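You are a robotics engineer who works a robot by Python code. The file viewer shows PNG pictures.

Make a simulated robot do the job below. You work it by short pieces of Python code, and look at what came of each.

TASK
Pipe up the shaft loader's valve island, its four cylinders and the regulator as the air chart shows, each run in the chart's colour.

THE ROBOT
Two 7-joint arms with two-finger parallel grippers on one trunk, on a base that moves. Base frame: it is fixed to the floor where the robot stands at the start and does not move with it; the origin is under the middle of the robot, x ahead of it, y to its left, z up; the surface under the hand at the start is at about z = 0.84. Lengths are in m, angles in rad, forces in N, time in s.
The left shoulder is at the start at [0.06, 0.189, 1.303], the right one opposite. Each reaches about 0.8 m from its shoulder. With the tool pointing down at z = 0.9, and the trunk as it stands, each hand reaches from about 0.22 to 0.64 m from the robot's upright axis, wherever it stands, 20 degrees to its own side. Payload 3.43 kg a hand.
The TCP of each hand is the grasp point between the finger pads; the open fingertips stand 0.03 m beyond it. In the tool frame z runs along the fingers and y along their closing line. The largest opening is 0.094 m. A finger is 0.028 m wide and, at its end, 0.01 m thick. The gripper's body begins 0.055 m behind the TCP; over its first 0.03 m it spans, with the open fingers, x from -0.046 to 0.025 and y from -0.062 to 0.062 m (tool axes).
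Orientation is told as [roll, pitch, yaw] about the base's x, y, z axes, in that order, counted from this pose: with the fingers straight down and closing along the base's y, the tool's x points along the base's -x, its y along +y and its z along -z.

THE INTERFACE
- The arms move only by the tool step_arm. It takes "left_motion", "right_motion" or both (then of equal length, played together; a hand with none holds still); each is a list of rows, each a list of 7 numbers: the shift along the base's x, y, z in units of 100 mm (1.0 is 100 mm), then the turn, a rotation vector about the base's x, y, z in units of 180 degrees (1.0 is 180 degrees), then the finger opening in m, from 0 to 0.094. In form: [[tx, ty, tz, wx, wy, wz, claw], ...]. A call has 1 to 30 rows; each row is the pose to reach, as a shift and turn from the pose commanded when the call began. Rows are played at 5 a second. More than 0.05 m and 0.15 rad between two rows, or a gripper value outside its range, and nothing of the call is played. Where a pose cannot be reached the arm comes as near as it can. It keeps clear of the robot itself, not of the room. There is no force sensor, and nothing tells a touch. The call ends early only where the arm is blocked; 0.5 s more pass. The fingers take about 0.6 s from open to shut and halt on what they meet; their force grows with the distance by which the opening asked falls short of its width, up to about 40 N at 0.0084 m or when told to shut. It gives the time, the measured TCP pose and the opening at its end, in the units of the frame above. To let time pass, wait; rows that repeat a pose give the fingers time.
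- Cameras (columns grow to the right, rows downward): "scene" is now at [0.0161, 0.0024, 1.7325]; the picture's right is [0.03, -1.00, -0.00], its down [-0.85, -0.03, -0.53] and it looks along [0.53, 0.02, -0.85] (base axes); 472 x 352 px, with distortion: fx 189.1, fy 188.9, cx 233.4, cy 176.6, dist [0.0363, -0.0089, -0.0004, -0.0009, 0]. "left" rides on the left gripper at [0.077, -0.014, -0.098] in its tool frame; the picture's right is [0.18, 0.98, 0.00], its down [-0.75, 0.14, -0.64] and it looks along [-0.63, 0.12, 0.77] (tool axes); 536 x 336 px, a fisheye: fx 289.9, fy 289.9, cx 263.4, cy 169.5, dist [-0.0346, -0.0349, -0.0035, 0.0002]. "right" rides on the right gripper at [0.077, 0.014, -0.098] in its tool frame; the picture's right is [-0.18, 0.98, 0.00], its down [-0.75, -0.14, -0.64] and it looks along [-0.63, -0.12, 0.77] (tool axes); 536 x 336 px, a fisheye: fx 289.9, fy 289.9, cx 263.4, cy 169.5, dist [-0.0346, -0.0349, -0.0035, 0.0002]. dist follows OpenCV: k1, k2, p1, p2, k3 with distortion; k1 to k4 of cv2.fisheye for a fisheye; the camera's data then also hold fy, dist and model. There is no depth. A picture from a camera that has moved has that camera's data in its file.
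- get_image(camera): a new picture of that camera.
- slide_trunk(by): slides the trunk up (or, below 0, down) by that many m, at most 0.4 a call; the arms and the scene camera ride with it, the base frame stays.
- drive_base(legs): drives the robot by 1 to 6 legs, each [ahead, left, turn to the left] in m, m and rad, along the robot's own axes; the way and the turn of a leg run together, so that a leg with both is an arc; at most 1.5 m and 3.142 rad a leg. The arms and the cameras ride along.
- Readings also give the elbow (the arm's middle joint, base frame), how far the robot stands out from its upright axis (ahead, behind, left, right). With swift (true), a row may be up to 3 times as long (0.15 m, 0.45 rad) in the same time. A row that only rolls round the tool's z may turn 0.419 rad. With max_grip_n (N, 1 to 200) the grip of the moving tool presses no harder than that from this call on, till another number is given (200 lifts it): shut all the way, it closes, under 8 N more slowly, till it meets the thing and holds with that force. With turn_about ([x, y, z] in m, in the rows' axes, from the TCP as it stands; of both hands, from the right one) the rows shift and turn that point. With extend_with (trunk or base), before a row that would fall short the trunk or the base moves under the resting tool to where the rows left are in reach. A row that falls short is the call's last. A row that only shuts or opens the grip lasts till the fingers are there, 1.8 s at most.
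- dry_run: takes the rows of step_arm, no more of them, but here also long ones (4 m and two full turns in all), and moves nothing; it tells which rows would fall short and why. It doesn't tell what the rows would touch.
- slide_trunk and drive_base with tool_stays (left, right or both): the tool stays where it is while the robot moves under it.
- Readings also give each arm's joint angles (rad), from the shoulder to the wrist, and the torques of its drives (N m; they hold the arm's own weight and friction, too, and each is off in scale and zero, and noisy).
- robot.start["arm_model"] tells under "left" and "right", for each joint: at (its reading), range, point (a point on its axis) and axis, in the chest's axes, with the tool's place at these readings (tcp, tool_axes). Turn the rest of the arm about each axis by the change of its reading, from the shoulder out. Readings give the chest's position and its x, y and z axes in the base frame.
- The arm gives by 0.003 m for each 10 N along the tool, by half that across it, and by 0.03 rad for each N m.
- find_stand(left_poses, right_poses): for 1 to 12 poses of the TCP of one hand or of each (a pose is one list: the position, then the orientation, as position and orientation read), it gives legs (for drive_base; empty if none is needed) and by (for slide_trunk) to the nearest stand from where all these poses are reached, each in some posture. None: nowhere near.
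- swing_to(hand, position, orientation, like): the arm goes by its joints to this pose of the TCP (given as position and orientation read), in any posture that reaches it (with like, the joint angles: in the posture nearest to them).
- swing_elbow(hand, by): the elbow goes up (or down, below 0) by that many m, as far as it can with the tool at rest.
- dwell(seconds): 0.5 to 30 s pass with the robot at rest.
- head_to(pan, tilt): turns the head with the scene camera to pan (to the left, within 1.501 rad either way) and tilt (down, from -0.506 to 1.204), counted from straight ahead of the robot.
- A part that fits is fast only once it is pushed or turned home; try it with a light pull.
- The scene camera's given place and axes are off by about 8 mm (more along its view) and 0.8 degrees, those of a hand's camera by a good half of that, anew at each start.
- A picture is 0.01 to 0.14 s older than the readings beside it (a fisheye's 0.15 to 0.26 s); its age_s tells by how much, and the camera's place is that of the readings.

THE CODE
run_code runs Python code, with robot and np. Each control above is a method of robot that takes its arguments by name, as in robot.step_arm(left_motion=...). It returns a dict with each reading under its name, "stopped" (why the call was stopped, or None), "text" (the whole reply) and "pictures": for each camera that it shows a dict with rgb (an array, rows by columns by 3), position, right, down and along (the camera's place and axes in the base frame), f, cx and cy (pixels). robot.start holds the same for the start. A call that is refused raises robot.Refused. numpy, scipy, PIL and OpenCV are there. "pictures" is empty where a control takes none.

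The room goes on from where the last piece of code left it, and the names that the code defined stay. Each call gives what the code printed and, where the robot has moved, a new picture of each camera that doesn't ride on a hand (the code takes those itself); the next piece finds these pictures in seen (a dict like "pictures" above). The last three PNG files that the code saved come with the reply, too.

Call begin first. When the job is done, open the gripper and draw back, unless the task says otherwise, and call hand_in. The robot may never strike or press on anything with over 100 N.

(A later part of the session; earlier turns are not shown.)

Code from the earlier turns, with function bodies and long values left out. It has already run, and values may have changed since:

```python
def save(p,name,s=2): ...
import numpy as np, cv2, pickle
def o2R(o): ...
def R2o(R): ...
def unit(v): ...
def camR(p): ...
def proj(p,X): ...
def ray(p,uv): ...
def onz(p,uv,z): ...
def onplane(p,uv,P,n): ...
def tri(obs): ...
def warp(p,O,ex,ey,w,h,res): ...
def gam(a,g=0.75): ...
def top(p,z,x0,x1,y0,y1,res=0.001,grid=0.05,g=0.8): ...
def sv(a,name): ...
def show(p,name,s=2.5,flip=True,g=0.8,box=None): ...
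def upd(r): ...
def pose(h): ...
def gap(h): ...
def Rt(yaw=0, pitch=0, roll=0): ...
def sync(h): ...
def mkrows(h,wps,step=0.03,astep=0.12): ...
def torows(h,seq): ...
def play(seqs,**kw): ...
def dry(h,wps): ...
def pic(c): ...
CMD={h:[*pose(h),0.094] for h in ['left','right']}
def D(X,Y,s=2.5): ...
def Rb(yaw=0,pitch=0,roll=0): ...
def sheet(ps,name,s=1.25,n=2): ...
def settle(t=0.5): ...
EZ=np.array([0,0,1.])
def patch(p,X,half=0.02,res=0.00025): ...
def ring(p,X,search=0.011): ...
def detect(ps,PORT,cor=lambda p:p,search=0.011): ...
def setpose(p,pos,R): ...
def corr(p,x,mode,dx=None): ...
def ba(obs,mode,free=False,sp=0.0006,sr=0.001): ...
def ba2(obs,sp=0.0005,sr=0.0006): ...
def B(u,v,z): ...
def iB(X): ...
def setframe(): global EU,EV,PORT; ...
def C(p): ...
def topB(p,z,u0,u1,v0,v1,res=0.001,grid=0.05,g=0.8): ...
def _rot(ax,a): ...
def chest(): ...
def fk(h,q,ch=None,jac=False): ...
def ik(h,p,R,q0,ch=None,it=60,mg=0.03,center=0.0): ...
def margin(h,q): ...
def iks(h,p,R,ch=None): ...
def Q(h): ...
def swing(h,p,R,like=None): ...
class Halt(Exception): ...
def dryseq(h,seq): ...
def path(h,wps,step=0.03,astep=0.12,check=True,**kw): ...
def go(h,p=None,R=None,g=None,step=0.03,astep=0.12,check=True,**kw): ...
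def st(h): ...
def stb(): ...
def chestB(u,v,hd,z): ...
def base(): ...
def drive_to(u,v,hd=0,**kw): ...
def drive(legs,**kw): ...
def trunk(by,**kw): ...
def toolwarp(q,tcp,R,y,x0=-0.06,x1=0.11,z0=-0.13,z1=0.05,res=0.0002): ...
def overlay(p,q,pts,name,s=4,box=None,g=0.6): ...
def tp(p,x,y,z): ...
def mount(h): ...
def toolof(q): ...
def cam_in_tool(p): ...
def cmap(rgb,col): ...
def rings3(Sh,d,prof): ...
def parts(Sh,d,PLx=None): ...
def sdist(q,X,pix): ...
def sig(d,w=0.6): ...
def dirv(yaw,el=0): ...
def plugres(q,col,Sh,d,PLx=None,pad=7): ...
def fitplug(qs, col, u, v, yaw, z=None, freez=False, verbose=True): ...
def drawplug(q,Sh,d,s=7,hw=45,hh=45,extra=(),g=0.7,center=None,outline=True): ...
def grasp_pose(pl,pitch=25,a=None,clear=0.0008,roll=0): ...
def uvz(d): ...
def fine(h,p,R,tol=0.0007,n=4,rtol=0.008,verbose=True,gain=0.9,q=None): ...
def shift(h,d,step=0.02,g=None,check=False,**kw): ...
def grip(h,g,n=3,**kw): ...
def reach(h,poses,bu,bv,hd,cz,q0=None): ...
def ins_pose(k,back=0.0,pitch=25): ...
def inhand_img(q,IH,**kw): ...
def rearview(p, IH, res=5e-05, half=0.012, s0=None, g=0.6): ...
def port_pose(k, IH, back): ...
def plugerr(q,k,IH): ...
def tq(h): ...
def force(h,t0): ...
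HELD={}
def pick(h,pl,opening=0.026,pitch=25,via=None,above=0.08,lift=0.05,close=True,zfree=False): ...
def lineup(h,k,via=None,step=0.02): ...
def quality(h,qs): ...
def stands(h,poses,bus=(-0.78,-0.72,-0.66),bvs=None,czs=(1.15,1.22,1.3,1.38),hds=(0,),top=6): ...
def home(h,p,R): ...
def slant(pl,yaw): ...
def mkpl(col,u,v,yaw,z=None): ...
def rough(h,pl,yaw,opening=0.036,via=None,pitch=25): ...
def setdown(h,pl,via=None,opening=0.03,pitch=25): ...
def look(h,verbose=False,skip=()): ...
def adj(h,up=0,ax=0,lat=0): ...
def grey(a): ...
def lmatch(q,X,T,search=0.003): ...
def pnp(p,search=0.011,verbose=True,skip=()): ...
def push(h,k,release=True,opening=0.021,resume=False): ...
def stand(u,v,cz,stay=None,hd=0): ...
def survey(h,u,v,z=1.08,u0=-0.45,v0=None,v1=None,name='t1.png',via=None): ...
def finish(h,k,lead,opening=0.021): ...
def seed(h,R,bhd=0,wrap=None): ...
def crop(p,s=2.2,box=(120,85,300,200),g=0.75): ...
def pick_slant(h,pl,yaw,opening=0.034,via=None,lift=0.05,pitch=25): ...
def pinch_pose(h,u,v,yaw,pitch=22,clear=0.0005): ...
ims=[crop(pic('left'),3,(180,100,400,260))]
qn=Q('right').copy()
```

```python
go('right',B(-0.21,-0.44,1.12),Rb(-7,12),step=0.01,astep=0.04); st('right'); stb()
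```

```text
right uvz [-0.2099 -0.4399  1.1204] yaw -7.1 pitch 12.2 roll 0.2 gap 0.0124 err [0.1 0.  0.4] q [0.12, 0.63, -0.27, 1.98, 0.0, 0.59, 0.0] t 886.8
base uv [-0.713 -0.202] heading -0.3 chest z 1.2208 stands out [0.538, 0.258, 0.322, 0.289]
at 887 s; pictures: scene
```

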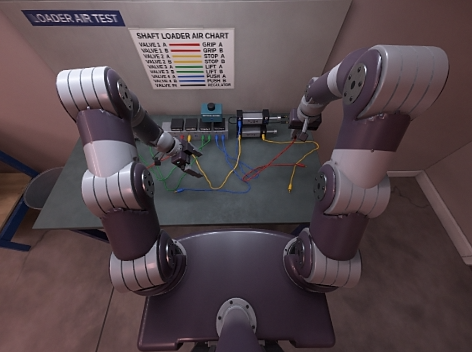

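```python
ims=[crop(pic('left'),3,(180,100,400,260))]
go('right',B(-0.23,-0.40,1.14),Rb(0,12),step=0.012)
trunk(0.09,tool_stays='left'); settle(); st('right'); ims.append(crop(pic('left'),3,(180,100,400,260)))
trunk(0.09,tool_stays='left'); settle(); st('right'); ims.append(crop(pic('left'),3,(180,100,400,260))); stb()
for z,pit in ((1.41,25),(1.5,38),(1.6,52)):
    go('right',B(-0.23,-0.40,z),Rb(0,pit),step=0.012,astep=0.06); settle(); st('right'); ims.append(crop(pic('left'),3,(180,100,400,260)))
sv(np.vstack([np.hstack(ims[:2]),np.hstack(ims[2:4]),np.hstack(ims[4:])]),'p.png')
```

```text
right uvz [-0.2328 -0.3996  1.2316] yaw 0.1 pitch 11.7 roll 0.2 gap 0.0124 err [-0.1  0.   0. ] q [0.03, 0.53, -0.26, 2.04, 0.02, 0.62, -0.05] t 891.8
right uvz [-0.2328 -0.4005  1.3207] yaw 0.1 pitch 11.9 roll 0.2 gap 0.0124 err [ 0.  -0.1  0.5] q [0.03, 0.52, -0.25, 2.04, 0.02, 0.62, -0.05] t 894.6
base uv [-0.713 -0.202] heading -0.3 chest z 1.3999 stands out [0.516, 0.258, 0.315, 0.266]
right uvz [-0.2279 -0.3995  1.4108] yaw -0.0 pitch 25.2 roll -0.1 gap 0.0124 err [ 2.2 -0.2  0.8] q [0.03, 0.32, -0.3, 2.1, 0.03, 0.58, -0.05] t 897.9
right uvz [-0.229  -0.4012  1.5008] yaw 0.0 pitch 38.3 roll -0.1 gap 0.0124 err [ 0.6 -1.5  0.8] q [0.04, 0.16, -0.35, 2.1, 0.05, 0.56, -0.07] t 900.6
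right uvz [-0.2286 -0.4008  1.6012] yaw 0.1 pitch 52.4 roll -0.3 gap 0.0124 err [ 1.1 -1.2  1.2] q [0.04, 0.06, -0.4, 2.02, 0.06, 0.56, -0.08] t 904.6
at 905 s; pictures: scene, p.png
```

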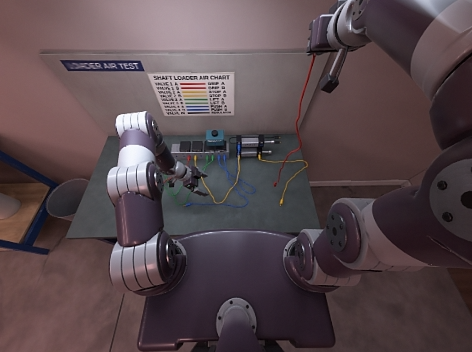

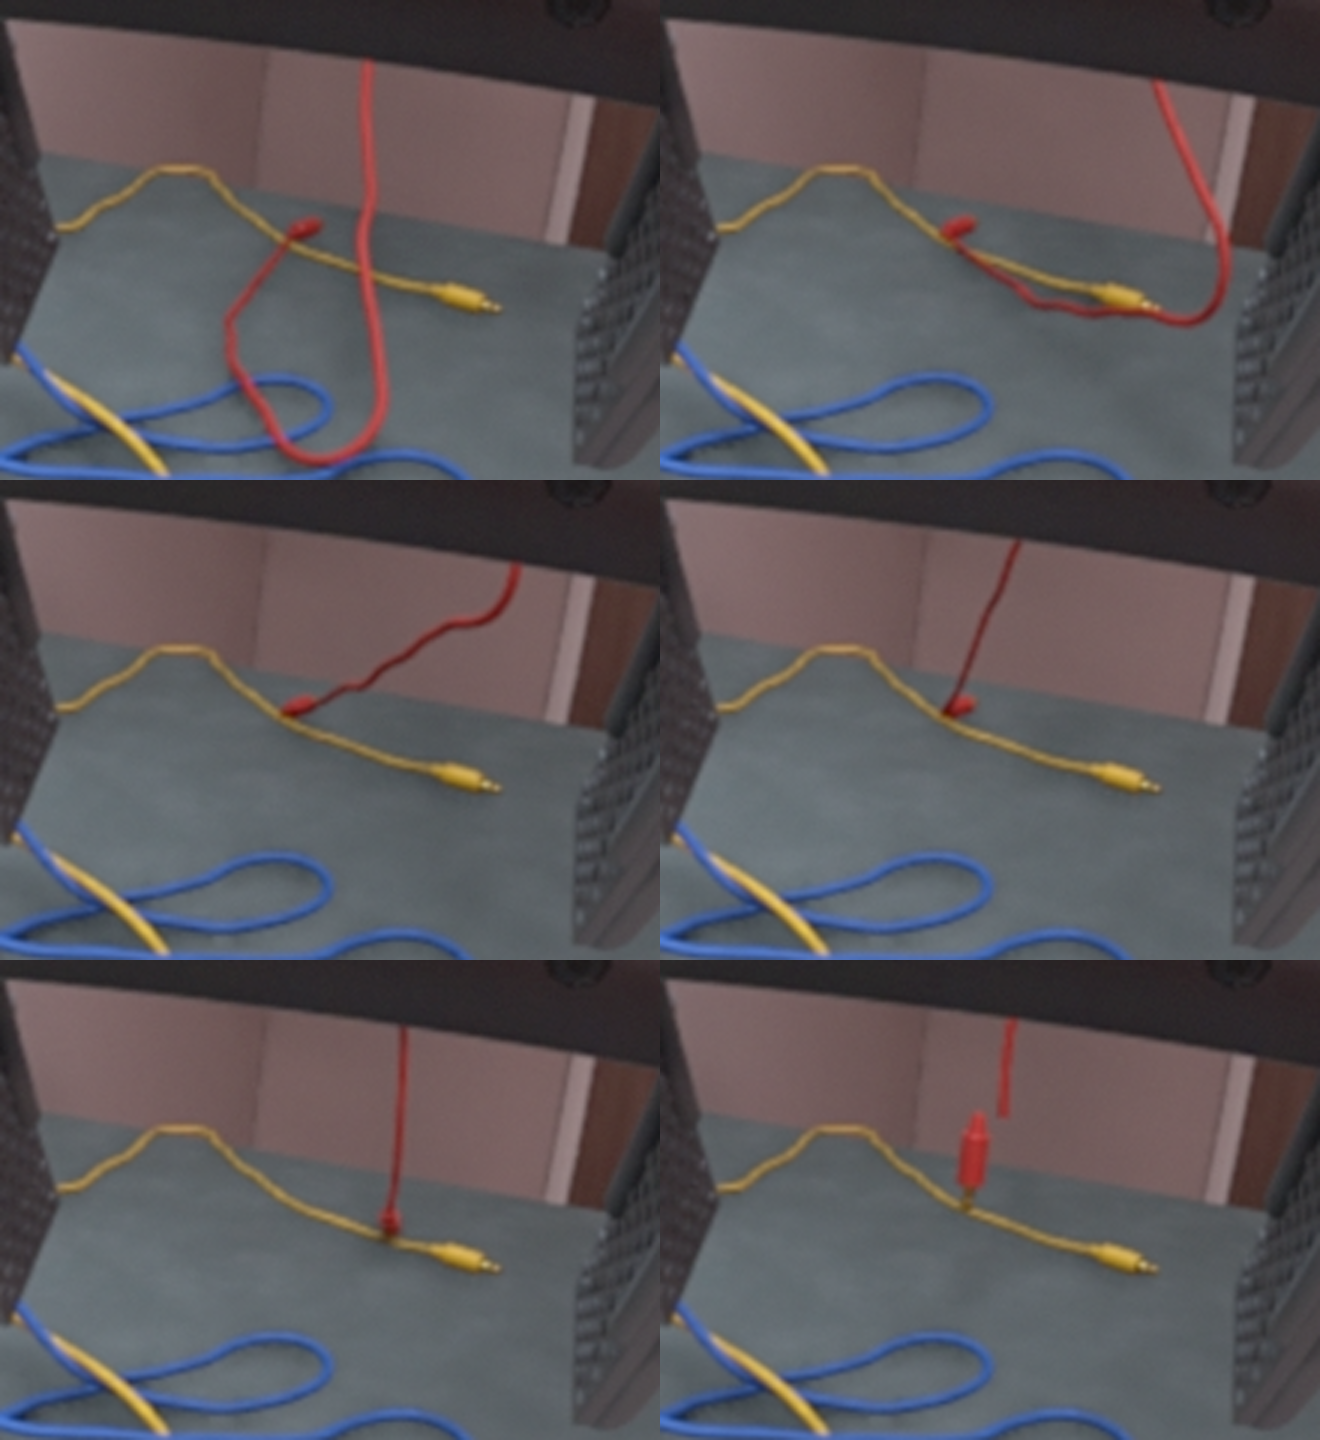

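```python
go('right',B(-0.23,-0.39,1.67),Rb(0,60),step=0.012,astep=0.06); st('right')
path('left',[(B(-0.30,0.02,1.12),Rb(-45,10)),(B(-0.36,0.08,1.22),Rb(10,0))]); st('left')
drive_to(-0.75,-0.2,0); drive_to(-0.75,0.65,0); settle(3); st('right')
p=pic('scene'); show(p,'s.png',3,False)
```

```text
right uvz [-0.2291 -0.3891  1.6694] yaw 0.1 pitch 60.2 roll -0.5 gap 0.0124 err [ 1.2  0.6 -0.6] q [0.0, 0.04, -0.44, 1.89, 0.0, 0.59, -0.0] t 910.8
left uvz [-0.3603  0.0798  1.2199] yaw 9.9 pitch 0.2 roll 0.1 gap 0.0939 err [-0.3 -0.1 -0.1] q [0.3, 0.6, -0.24, 2.43, -0.0, 0.35, -0.12] t 915.2
base uv [-0.748 -0.195] heading 0.3 chest z 1.4003 stands out [0.511, 0.265, 0.343, 0.265]
base uv [-0.759  0.648] heading 0.7 chest z 1.4009 stands out [0.517, 0.264, 0.344, 0.261]
right uvz [-0.2705  0.4631  1.6717] yaw 0.9 pitch 60.1 roll -0.3 gap 0.0124 err [ 0.1 -0.4  0.1] q [0.0, 0.04, -0.44, 1.89, 0.0, 0.6, -0.0] t 925.7
at 926 s; pictures: scene, s.png
```

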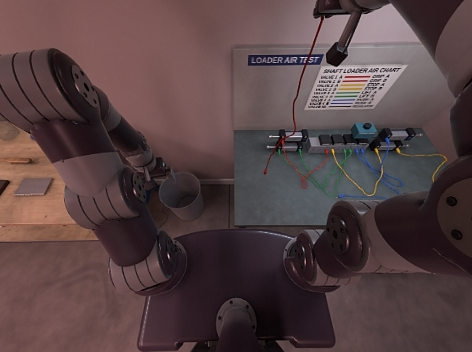

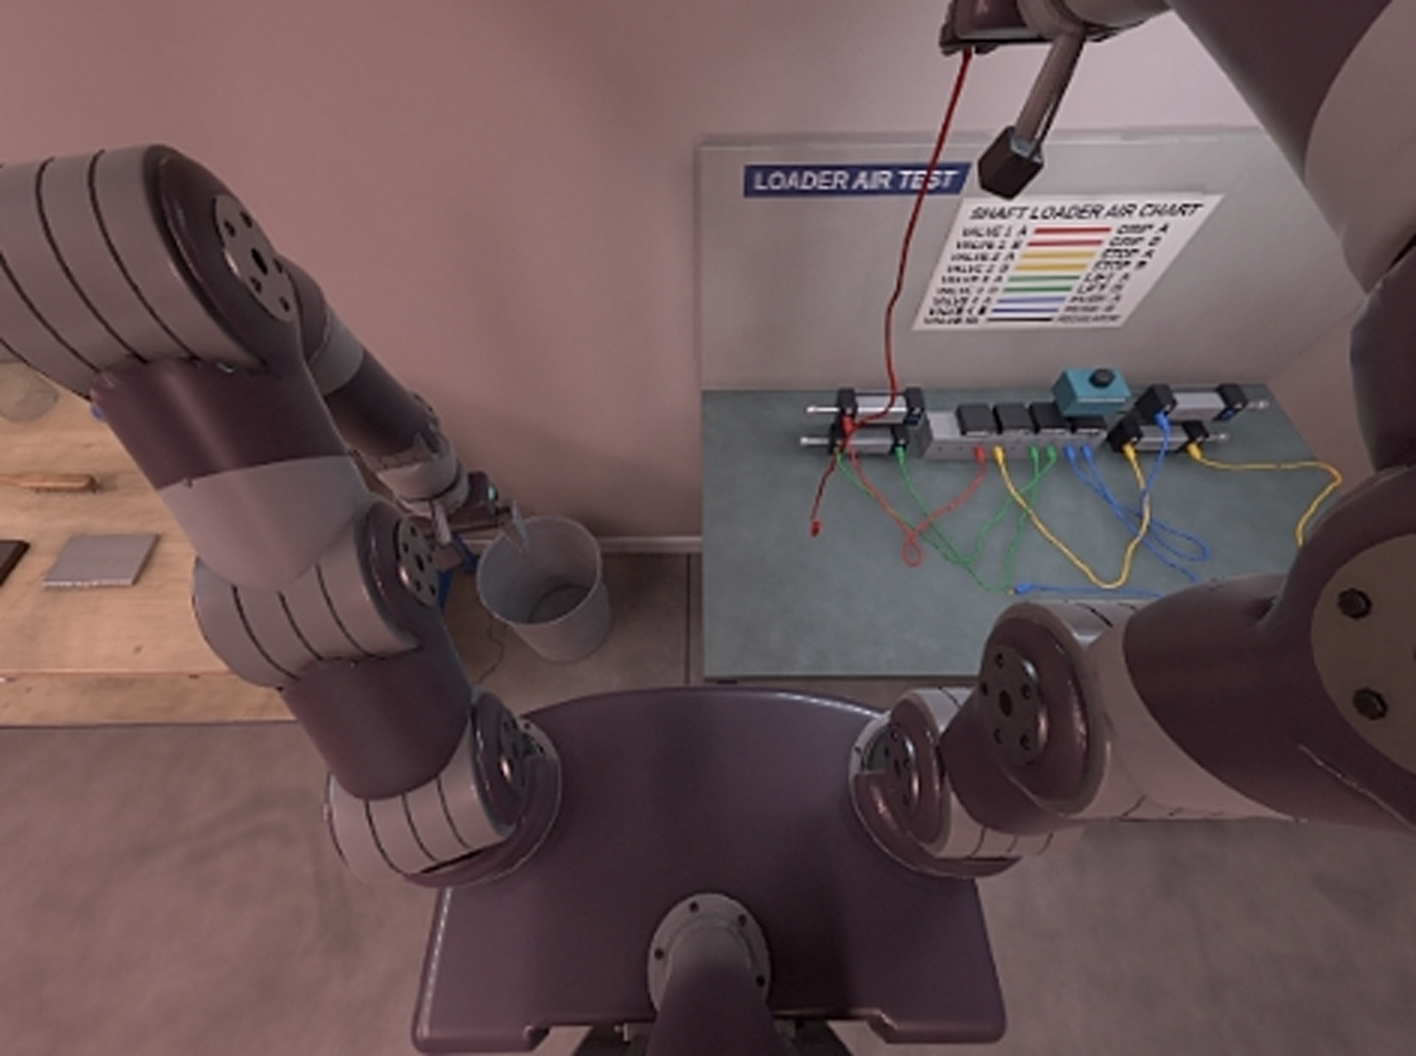

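```python
go('right',B(-0.26,0.50,1.60),Rb(3,52),step=0.008,astep=0.04); settle(3); st('right')
go('right',B(-0.26,0.50,1.53),Rb(3,43),step=0.008,astep=0.04); st('right')
go('right',B(-0.29,0.37,1.37),Rb(-8,20),step=0.012,astep=0.04); settle(); st('right')
drive_to(-0.75,0.52,0,tool_stays='right'); st('right')
go('right',B(-0.28,0.28,1.27),Rb(-4,10),step=0.012,astep=0.04); st('right')
trunk(1.22-chest()[0][2],tool_stays='left'); st('right'); st('left')
go('right',B(-0.23,0.22,1.02),Rb(-4,5),step=0.012,astep=0.04); st('right')
drive_to(-0.75,0.30,0,tool_stays='right'); settle(); st('right')
q=look('right',True); sv(np.hstack([inhand_img(q,HELD['right'],s=4,hw=45,hh=60),rearview(q,HELD['right'])]),'p.png'); show(q,'r.png')
```

```text
right uvz [-0.2603  0.4993  1.5989] yaw 2.8 pitch 51.9 roll 0.1 gap 0.0124 err [-0.5 -0.6 -1.1] q [-0.11, 0.08, -0.37, 1.97, -0.11, 0.56, 0.14] t 936.5
right uvz [-0.2609  0.4983  1.5299] yaw 2.7 pitch 43.0 roll 0.1 gap 0.0124 err [-1.3 -1.4 -0.1] q [-0.1, 0.12, -0.3, 2.02, -0.08, 0.55, 0.12] t 938.8
right uvz [-0.2904  0.3681  1.3685] yaw -7.9 pitch 20.2 roll -0.1 gap 0.0124 err [-1.  -1.7 -1.5] q [0.25, 0.31, -0.14, 2.08, 0.06, 0.55, -0.14] t 944.6
base uv [-0.751  0.523] heading -0.1 chest z 1.3999 stands out [0.483, 0.263, 0.344, 0.262]
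right uvz [-0.2895  0.372   1.37  ] yaw -7.9 pitch 20.1 roll -0.1 gap 0.0124 err [0. 0. 0.] q [-0.14, 0.26, -0.11, 2.1, -0.18, 0.56, 0.42] t 948.2
right uvz [-0.2825  0.2783  1.2704] yaw -4.2 pitch 10.0 roll 0.1 gap 0.0124 err [-2.9 -0.9  0.4] q [0.14, 0.5, -0.02, 2.0, 0.03, 0.48, -0.09] t 951.1
right uvz [-0.2814  0.2799  1.1243] yaw -4.2 pitch 10.0 roll 0.1 gap 0.0124 err [0. 0. 0.] q [0.14, 0.5, -0.03, 2.01, 0.03, 0.48, -0.09] t 954.1
left uvz [-0.3965  0.8015  1.2207] yaw 9.9 pitch 0.1 roll 0.1 gap 0.0939 err [0. 0. 0.] q [0.3, 0.32, -0.41, 2.33, -0.0, 0.9, -0.13] t 954.1
right uvz [-0.2327  0.2196  1.0191] yaw -4.0 pitch 5.0 roll 0.3 gap 0.0124 err [-2.7  0.4 -0.9] q [0.25, 0.89, -0.01, 1.65, 0.04, 0.52, -0.22] t 956.8
base uv [-0.75   0.297] heading 0.3 chest z 1.2543 stands out [0.557, 0.263, 0.344, 0.267]
right uvz [-0.2317  0.2212  1.019 ] yaw -3.8 pitch 5.0 roll 0.3 gap 0.0124 err [-0.1 -0.4  0. ] q [-0.25, 0.87, 0.03, 1.64, -0.04, 0.52, 0.35] t 962.5
pnp: no marks
at 962 s; pictures: scene, p.png, r.png
```

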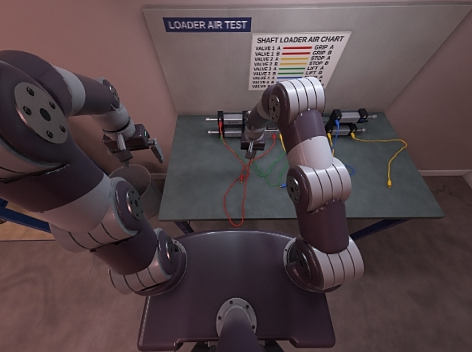

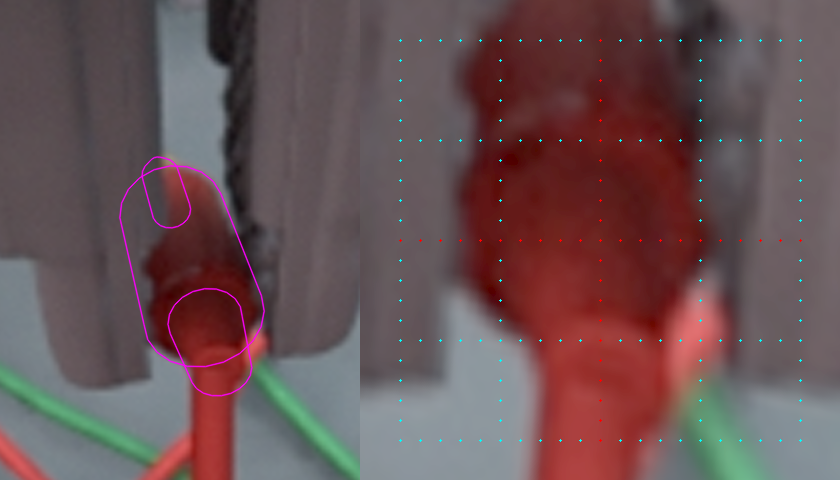

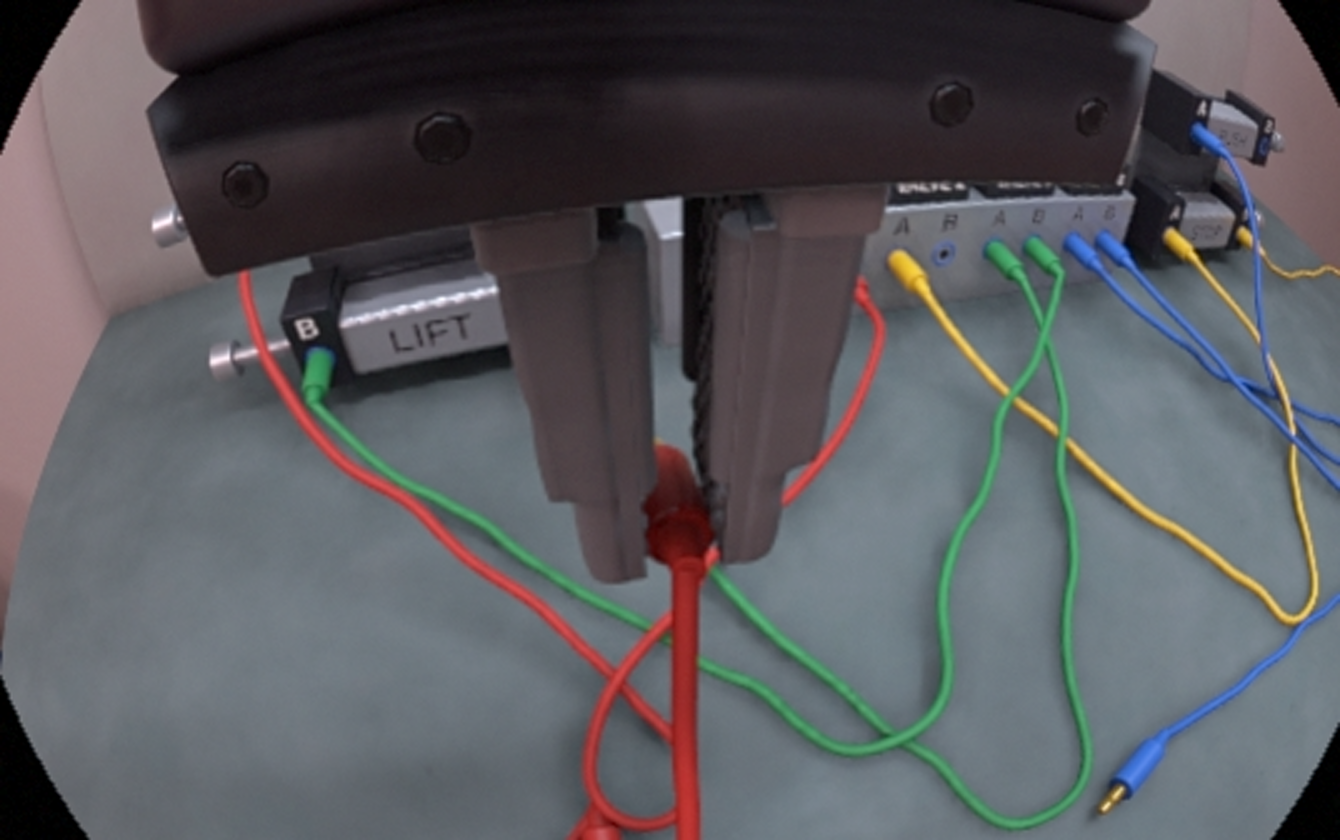

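```python
adj('right',0.2,0)
go('right',B(-0.17,0.14,0.98),Rb(0,10),step=0.015)
stand(-0.70,0.25,1.18,'right'); st('right'); st('left')
q=lineup('right','1A',via=[(B(-0.12,0.105,0.95),Rb(0,18))])
q=push('right','1A'); show(q,'r.png')
```

```text
base uv [-0.699  0.249] heading -0.1 chest z 1.2542 stands out [0.562, 0.254, 0.344, 0.264]
right uvz [-0.1696  0.1405  0.98  ] yaw 0.0 pitch 10.0 roll 0.2 gap 0.0124 err [0. 0. 0.] q [-0.18, 0.9, 0.08, 1.65, -0.08, 0.34, 0.25] t 967.9
left uvz [-0.3459  0.5314  1.2212] yaw 10.0 pitch 0.1 roll 0.2 gap 0.0939 err [0. 0. 0.] q [0.3, 0.31, -0.43, 2.31, -0.0, 0.95, -0.13] t 967.9
right uvz [-0.0463  0.1052  0.9067] yaw 0.2 pitch 24.6 roll 0.0 gap 0.0124 err [-0.4  1.7 -0.6] q [-0.08, 1.31, 0.01, 1.17, -0.15, 0.22, 0.21] t 973.7
lined up 1A [-3.5  0.3 -0.1] rings 10
  cmd -14.5 shoulder [-15.1  -0.    0.5] F [ 0.2 -0.3  0.1] gap 0.0124 marks 11
  cmd -11.5 shoulder [-12.1  -0.5   0.3] F [ 0.7  0.3 -0.3] gap 0.0124 marks 10
  cmd -7.5 shoulder [-9.8 -0.1  0.3] F [ 3.7  0.3 -1.5] gap 0.0124 marks 10
  cmd -3.5 shoulder [-6.1 -0.1  0.4] F [ 6.7  0.4 -2. ] gap 0.0124 marks 10
  cmd -0.5 shoulder [-5.  -0.1  0.4] F [ 9.1  0.6 -1.7] gap 0.0124 marks 10
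  cmd 2.5 shoulder [-4.  -0.1  0.3] F [12.   0.4 -2.7] gap 0.0124 marks 10
  cmd 5.5 shoulder [ 0.1 -0.1 -0.3] F [10.6  0.5 -2.1] gap 0.0124 marks 9
  cmd 8.0 shoulder [ 0.1 -0.1 -0.3] F [15.9  0.8 -3.7] gap 0.0124 marks 9
  cmd -1.9 shoulder [ 0.1 -0.1 -0.4] F [-4.6 -1.8  2.4] gap 0.0124 marks 9
  light pull: moved -0.1 mm
at 989 s; pictures: scene, push.png, r.png
```

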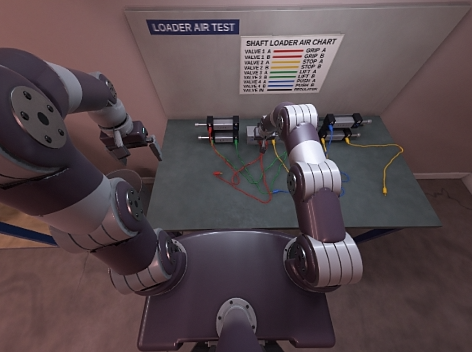

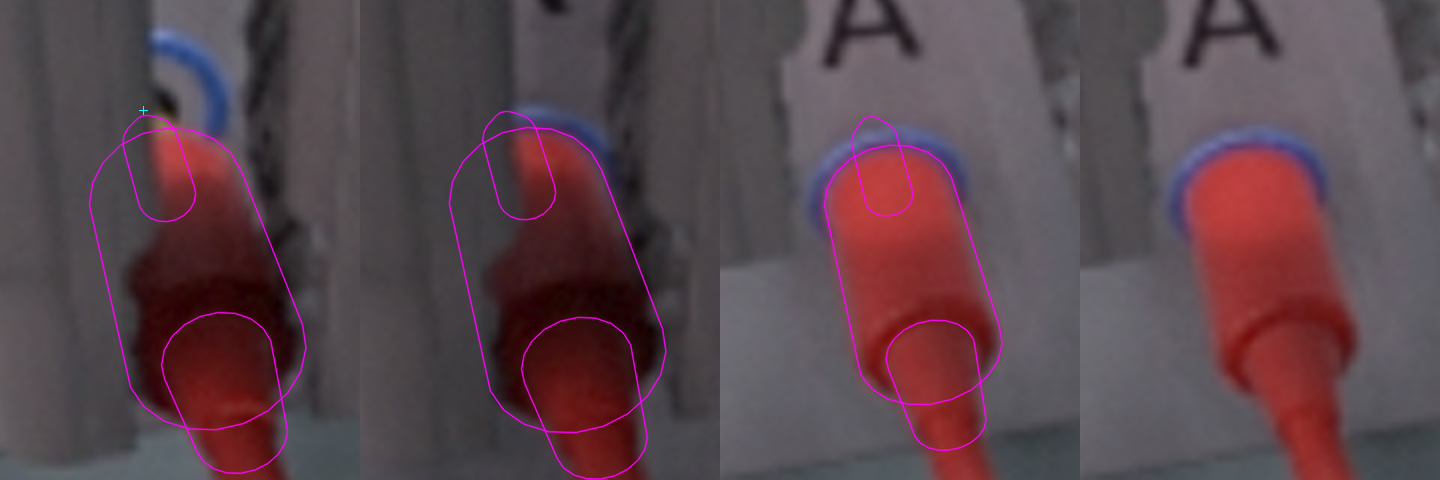

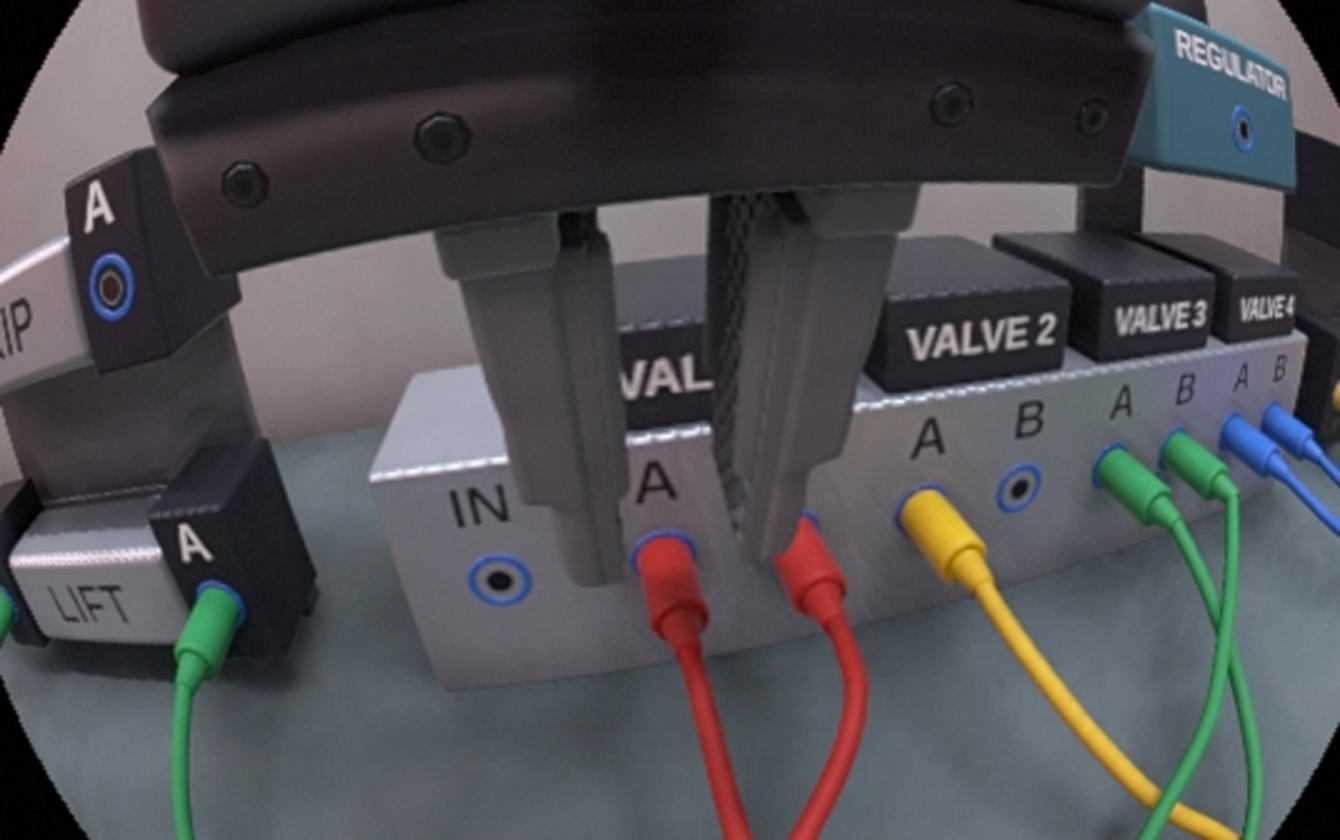

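```python
print(st('right')); print(st('left')); print(stb())
import inspect
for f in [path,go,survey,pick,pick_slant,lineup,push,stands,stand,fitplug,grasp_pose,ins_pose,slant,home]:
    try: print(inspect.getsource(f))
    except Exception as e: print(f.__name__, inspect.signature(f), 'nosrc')
```

```text
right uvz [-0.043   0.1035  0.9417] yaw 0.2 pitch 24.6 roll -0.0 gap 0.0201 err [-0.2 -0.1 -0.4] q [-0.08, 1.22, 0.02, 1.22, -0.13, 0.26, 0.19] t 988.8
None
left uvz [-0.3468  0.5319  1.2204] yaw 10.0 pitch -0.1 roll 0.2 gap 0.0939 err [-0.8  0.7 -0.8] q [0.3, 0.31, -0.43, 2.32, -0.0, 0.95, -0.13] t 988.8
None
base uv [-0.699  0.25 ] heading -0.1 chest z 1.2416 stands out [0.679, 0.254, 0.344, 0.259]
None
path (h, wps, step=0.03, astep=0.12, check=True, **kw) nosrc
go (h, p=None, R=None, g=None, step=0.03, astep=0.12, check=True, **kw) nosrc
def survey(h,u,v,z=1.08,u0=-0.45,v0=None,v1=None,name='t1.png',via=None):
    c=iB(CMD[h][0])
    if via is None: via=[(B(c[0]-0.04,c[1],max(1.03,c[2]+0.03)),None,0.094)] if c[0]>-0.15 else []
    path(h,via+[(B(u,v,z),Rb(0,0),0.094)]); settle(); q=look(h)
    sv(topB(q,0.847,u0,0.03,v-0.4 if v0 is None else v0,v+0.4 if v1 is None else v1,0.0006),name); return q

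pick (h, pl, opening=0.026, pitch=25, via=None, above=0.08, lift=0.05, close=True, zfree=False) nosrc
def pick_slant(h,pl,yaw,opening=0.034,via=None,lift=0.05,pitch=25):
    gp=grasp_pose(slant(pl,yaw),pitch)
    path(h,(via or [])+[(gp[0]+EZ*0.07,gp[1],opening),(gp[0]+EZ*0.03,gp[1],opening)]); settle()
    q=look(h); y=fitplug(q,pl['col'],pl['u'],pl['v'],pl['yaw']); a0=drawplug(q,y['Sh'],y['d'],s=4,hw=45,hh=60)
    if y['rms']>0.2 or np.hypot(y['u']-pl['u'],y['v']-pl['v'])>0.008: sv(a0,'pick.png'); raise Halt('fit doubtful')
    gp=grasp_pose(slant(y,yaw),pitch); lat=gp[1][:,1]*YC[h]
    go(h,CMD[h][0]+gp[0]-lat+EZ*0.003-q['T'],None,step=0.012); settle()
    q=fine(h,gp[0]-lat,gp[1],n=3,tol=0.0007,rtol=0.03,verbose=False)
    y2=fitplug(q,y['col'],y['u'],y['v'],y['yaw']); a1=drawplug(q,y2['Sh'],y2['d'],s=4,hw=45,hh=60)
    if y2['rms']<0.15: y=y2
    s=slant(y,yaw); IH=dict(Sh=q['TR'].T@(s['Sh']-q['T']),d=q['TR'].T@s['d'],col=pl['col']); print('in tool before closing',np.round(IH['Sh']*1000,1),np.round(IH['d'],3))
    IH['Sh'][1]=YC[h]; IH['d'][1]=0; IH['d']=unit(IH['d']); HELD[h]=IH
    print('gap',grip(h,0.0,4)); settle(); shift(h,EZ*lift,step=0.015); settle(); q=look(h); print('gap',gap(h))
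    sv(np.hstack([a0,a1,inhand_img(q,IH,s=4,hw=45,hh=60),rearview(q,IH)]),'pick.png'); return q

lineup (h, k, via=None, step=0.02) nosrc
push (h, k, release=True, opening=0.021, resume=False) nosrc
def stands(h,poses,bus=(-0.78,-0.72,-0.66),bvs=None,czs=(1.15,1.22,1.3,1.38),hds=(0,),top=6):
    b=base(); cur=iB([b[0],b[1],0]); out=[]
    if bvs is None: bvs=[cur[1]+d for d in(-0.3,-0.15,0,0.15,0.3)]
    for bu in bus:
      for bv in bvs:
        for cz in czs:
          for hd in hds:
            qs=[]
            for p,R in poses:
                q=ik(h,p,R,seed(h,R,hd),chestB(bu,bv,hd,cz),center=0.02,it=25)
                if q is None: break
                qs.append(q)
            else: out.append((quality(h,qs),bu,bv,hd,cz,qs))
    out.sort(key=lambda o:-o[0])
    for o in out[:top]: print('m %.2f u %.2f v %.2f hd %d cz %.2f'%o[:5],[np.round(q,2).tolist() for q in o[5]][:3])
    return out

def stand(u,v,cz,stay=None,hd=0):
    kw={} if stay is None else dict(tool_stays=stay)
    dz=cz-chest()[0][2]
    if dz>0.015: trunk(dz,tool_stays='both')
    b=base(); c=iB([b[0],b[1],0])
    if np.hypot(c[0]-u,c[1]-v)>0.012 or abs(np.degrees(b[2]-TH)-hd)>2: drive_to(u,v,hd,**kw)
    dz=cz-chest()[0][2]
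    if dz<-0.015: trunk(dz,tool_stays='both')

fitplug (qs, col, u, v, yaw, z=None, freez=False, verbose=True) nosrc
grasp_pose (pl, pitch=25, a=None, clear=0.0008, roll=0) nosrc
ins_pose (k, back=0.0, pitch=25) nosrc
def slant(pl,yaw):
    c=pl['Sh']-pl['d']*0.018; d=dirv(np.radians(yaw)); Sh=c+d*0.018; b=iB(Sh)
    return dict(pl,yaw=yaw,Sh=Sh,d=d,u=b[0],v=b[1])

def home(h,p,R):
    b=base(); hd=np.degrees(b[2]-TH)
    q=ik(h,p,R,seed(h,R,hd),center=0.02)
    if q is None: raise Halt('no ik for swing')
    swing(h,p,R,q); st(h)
at 989 s; pictures: none, as the robot has not moved
```

```python
path('right',[(B(-0.10,0.10,1.03),None,0.094),(B(-0.30,0.08,1.10),Rb(0,0))]); settle()
q=look('right'); show(q,'a.png')
sv(topB(q,0.847,-0.45,0.03,-0.25,0.5,0.0006),'t1.png')
st('right')
```

```text
right uvz [-0.3019  0.0807  1.0996] yaw 0.0 pitch 0.1 roll -0.0 gap 0.0936 err [-1.6  1.2 -0.4] q [-0.05, 0.36, 0.13, 2.08, 0.0, 0.56, 0.05] t 992.1
at 992 s; pictures: scene, a.png, t1.png
```

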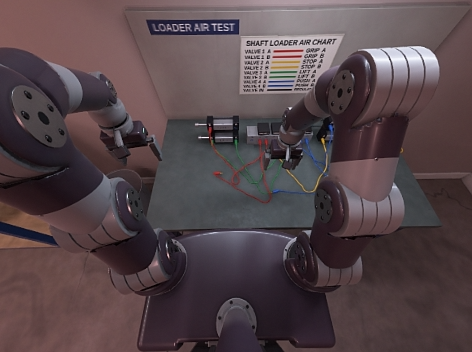

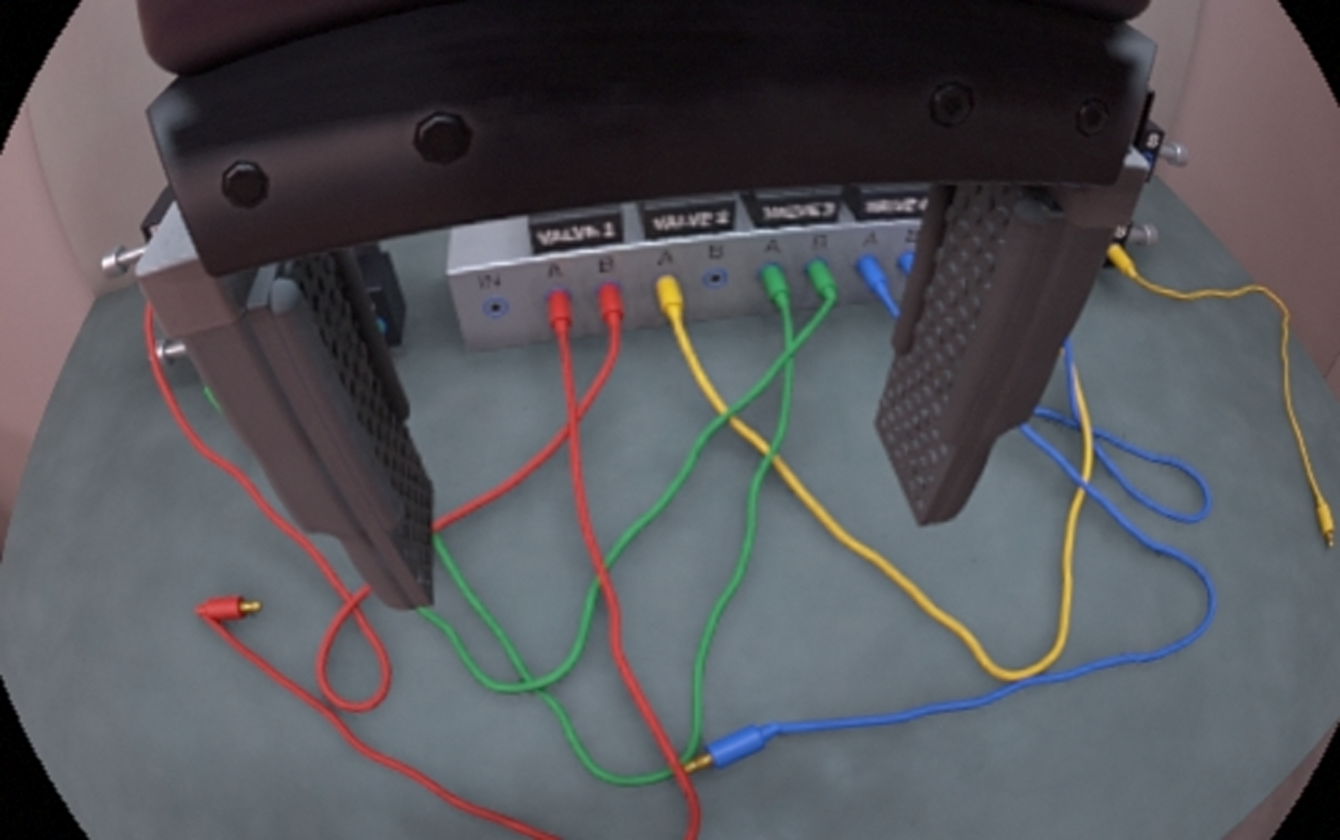

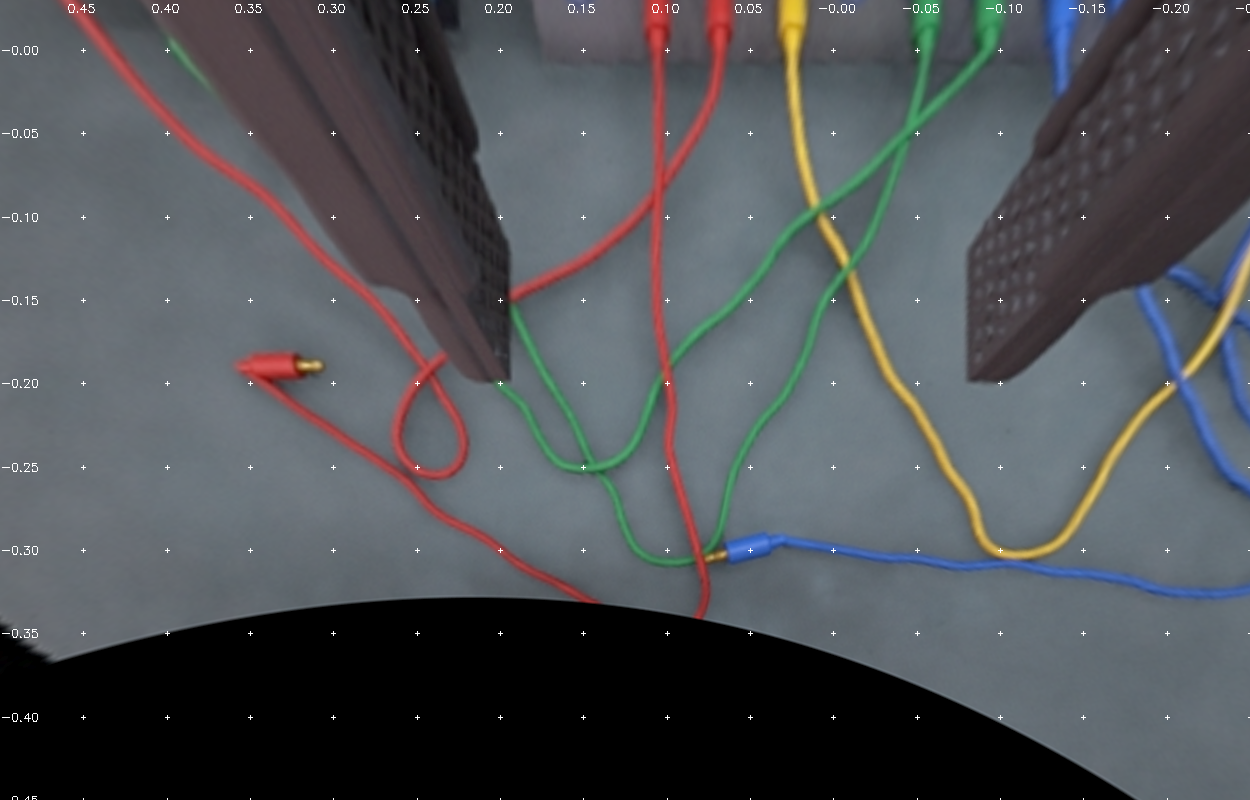

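```python
path('right',[(B(-0.32,-0.06,1.10),Rb(0,0))])
path('left',[(B(-0.30,0.42,1.10),Rb(0,0),0.094),(B(-0.22,0.34,0.98),Rb(0,0),0.094)]); settle()
q=look('left'); show(q,'a.png')
sv(topB(q,0.847,-0.27,-0.11,0.22,0.42,0.0002),'t1.png')
R2b=fitplug(q,'red',-0.19,0.322,-90); sv(drawplug(q,R2b['Sh'],R2b['d'],s=5,hw=70,hh=50),'b.png')
st('left')
```

```text
red plug u -0.1884 v 0.3214 yaw -87.0 z 0.8470 el -0.0 rms 0.249
left uvz [-0.2204  0.3382  0.9789] yaw -0.0 pitch -0.1 roll -0.1 gap 0.0939 err [-0.9 -1.6 -1.1] q [-0.24, 1.02, -0.22, 1.87, 0.0, 0.47, 0.23] t 997.0
at 997 s; pictures: scene, a.png, t1.png, b.png
```

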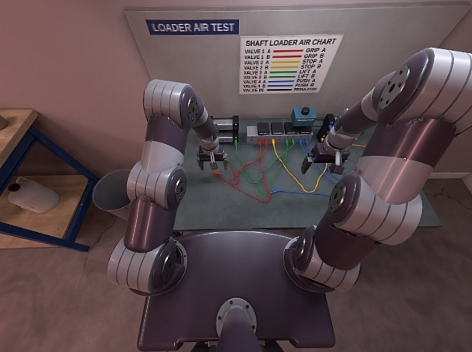

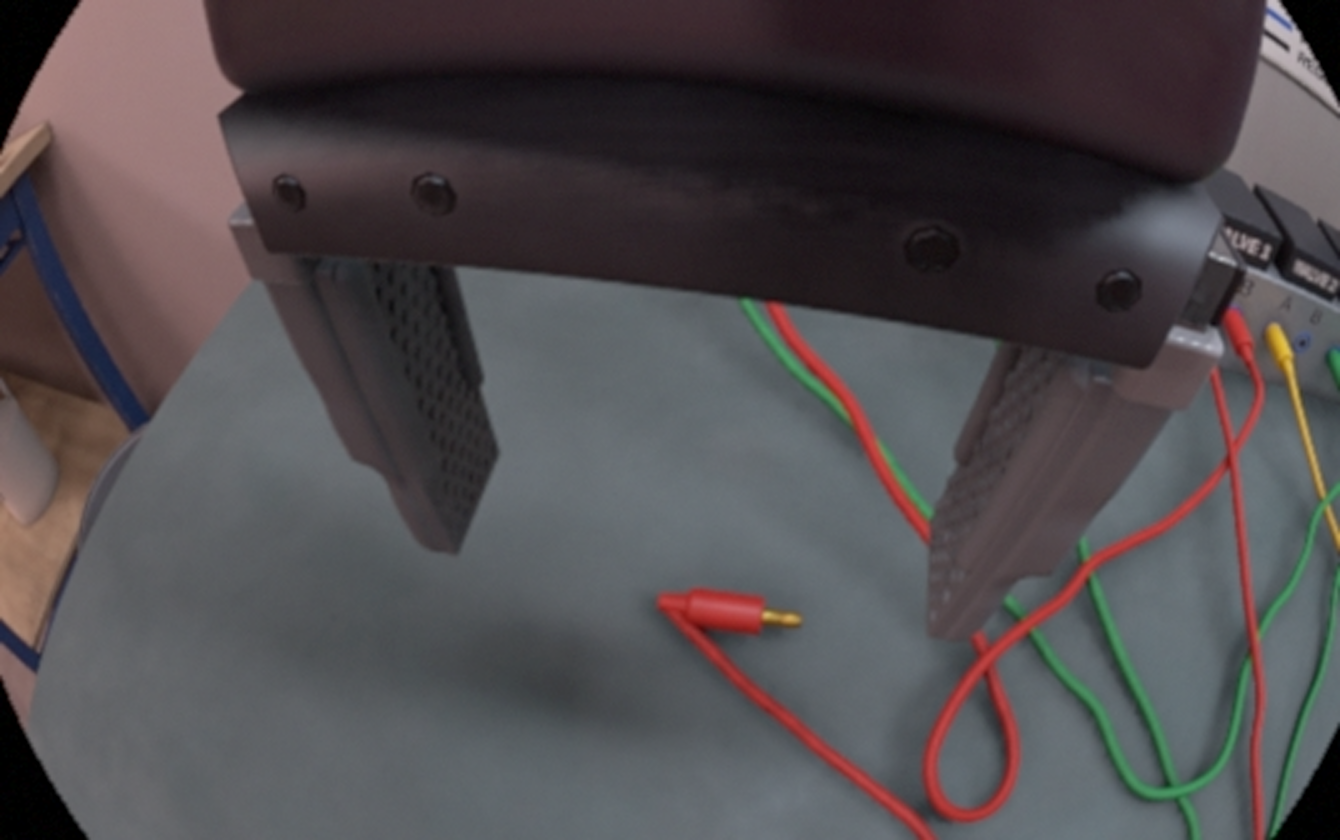

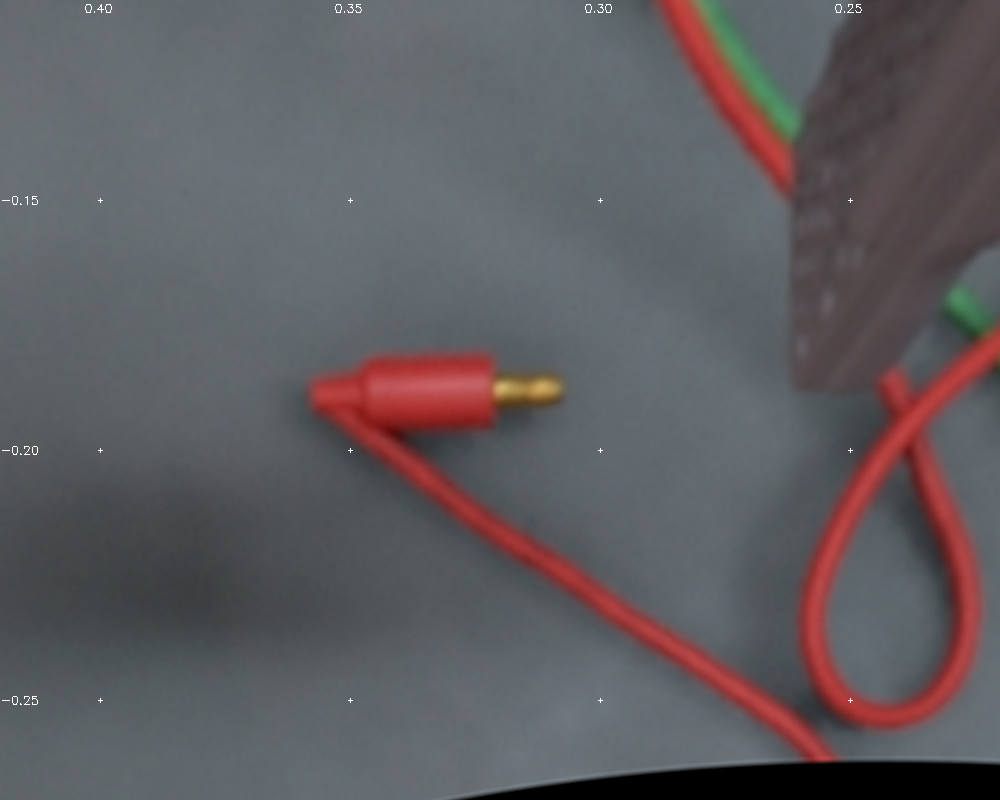

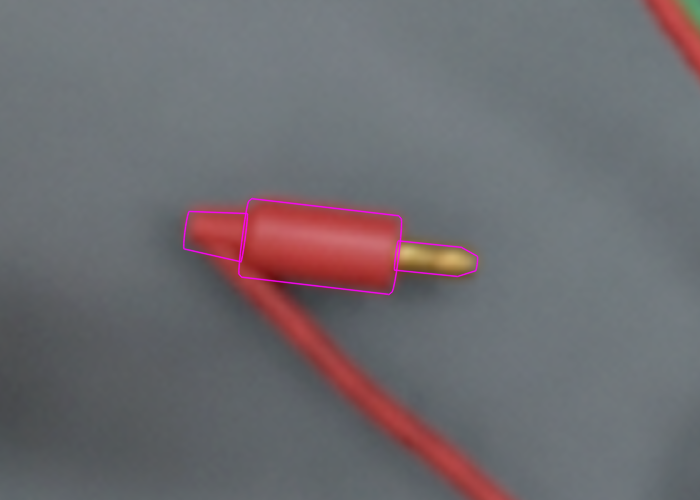

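```python
pp=pinch_pose('left',-0.228,0.300,57); print(iB(pp[0]))
path('left',[(pp[0]+EZ*0.05,pp[1],0.022),(pp[0]+EZ*0.02,pp[1],0.022)]); settle()
q=look('left'); show(q,'a.png'); st('left')
sv(topB(q,0.843,-0.29,-0.15,0.22,0.40,0.0002),'t1.png')
```

```text
[-0.2258769   0.30069878  0.87356001]
left uvz [-0.2251  0.2997  0.8947] yaw 56.9 pitch 21.9 roll 0.1 gap 0.0222 err [ 0.5 -1.2  1.1] q [-0.51, 1.21, -0.07, 1.69, -0.97, 0.47, 2.41] t 1000.0
at 1000 s; pictures: scene, a.png, t1.png
```

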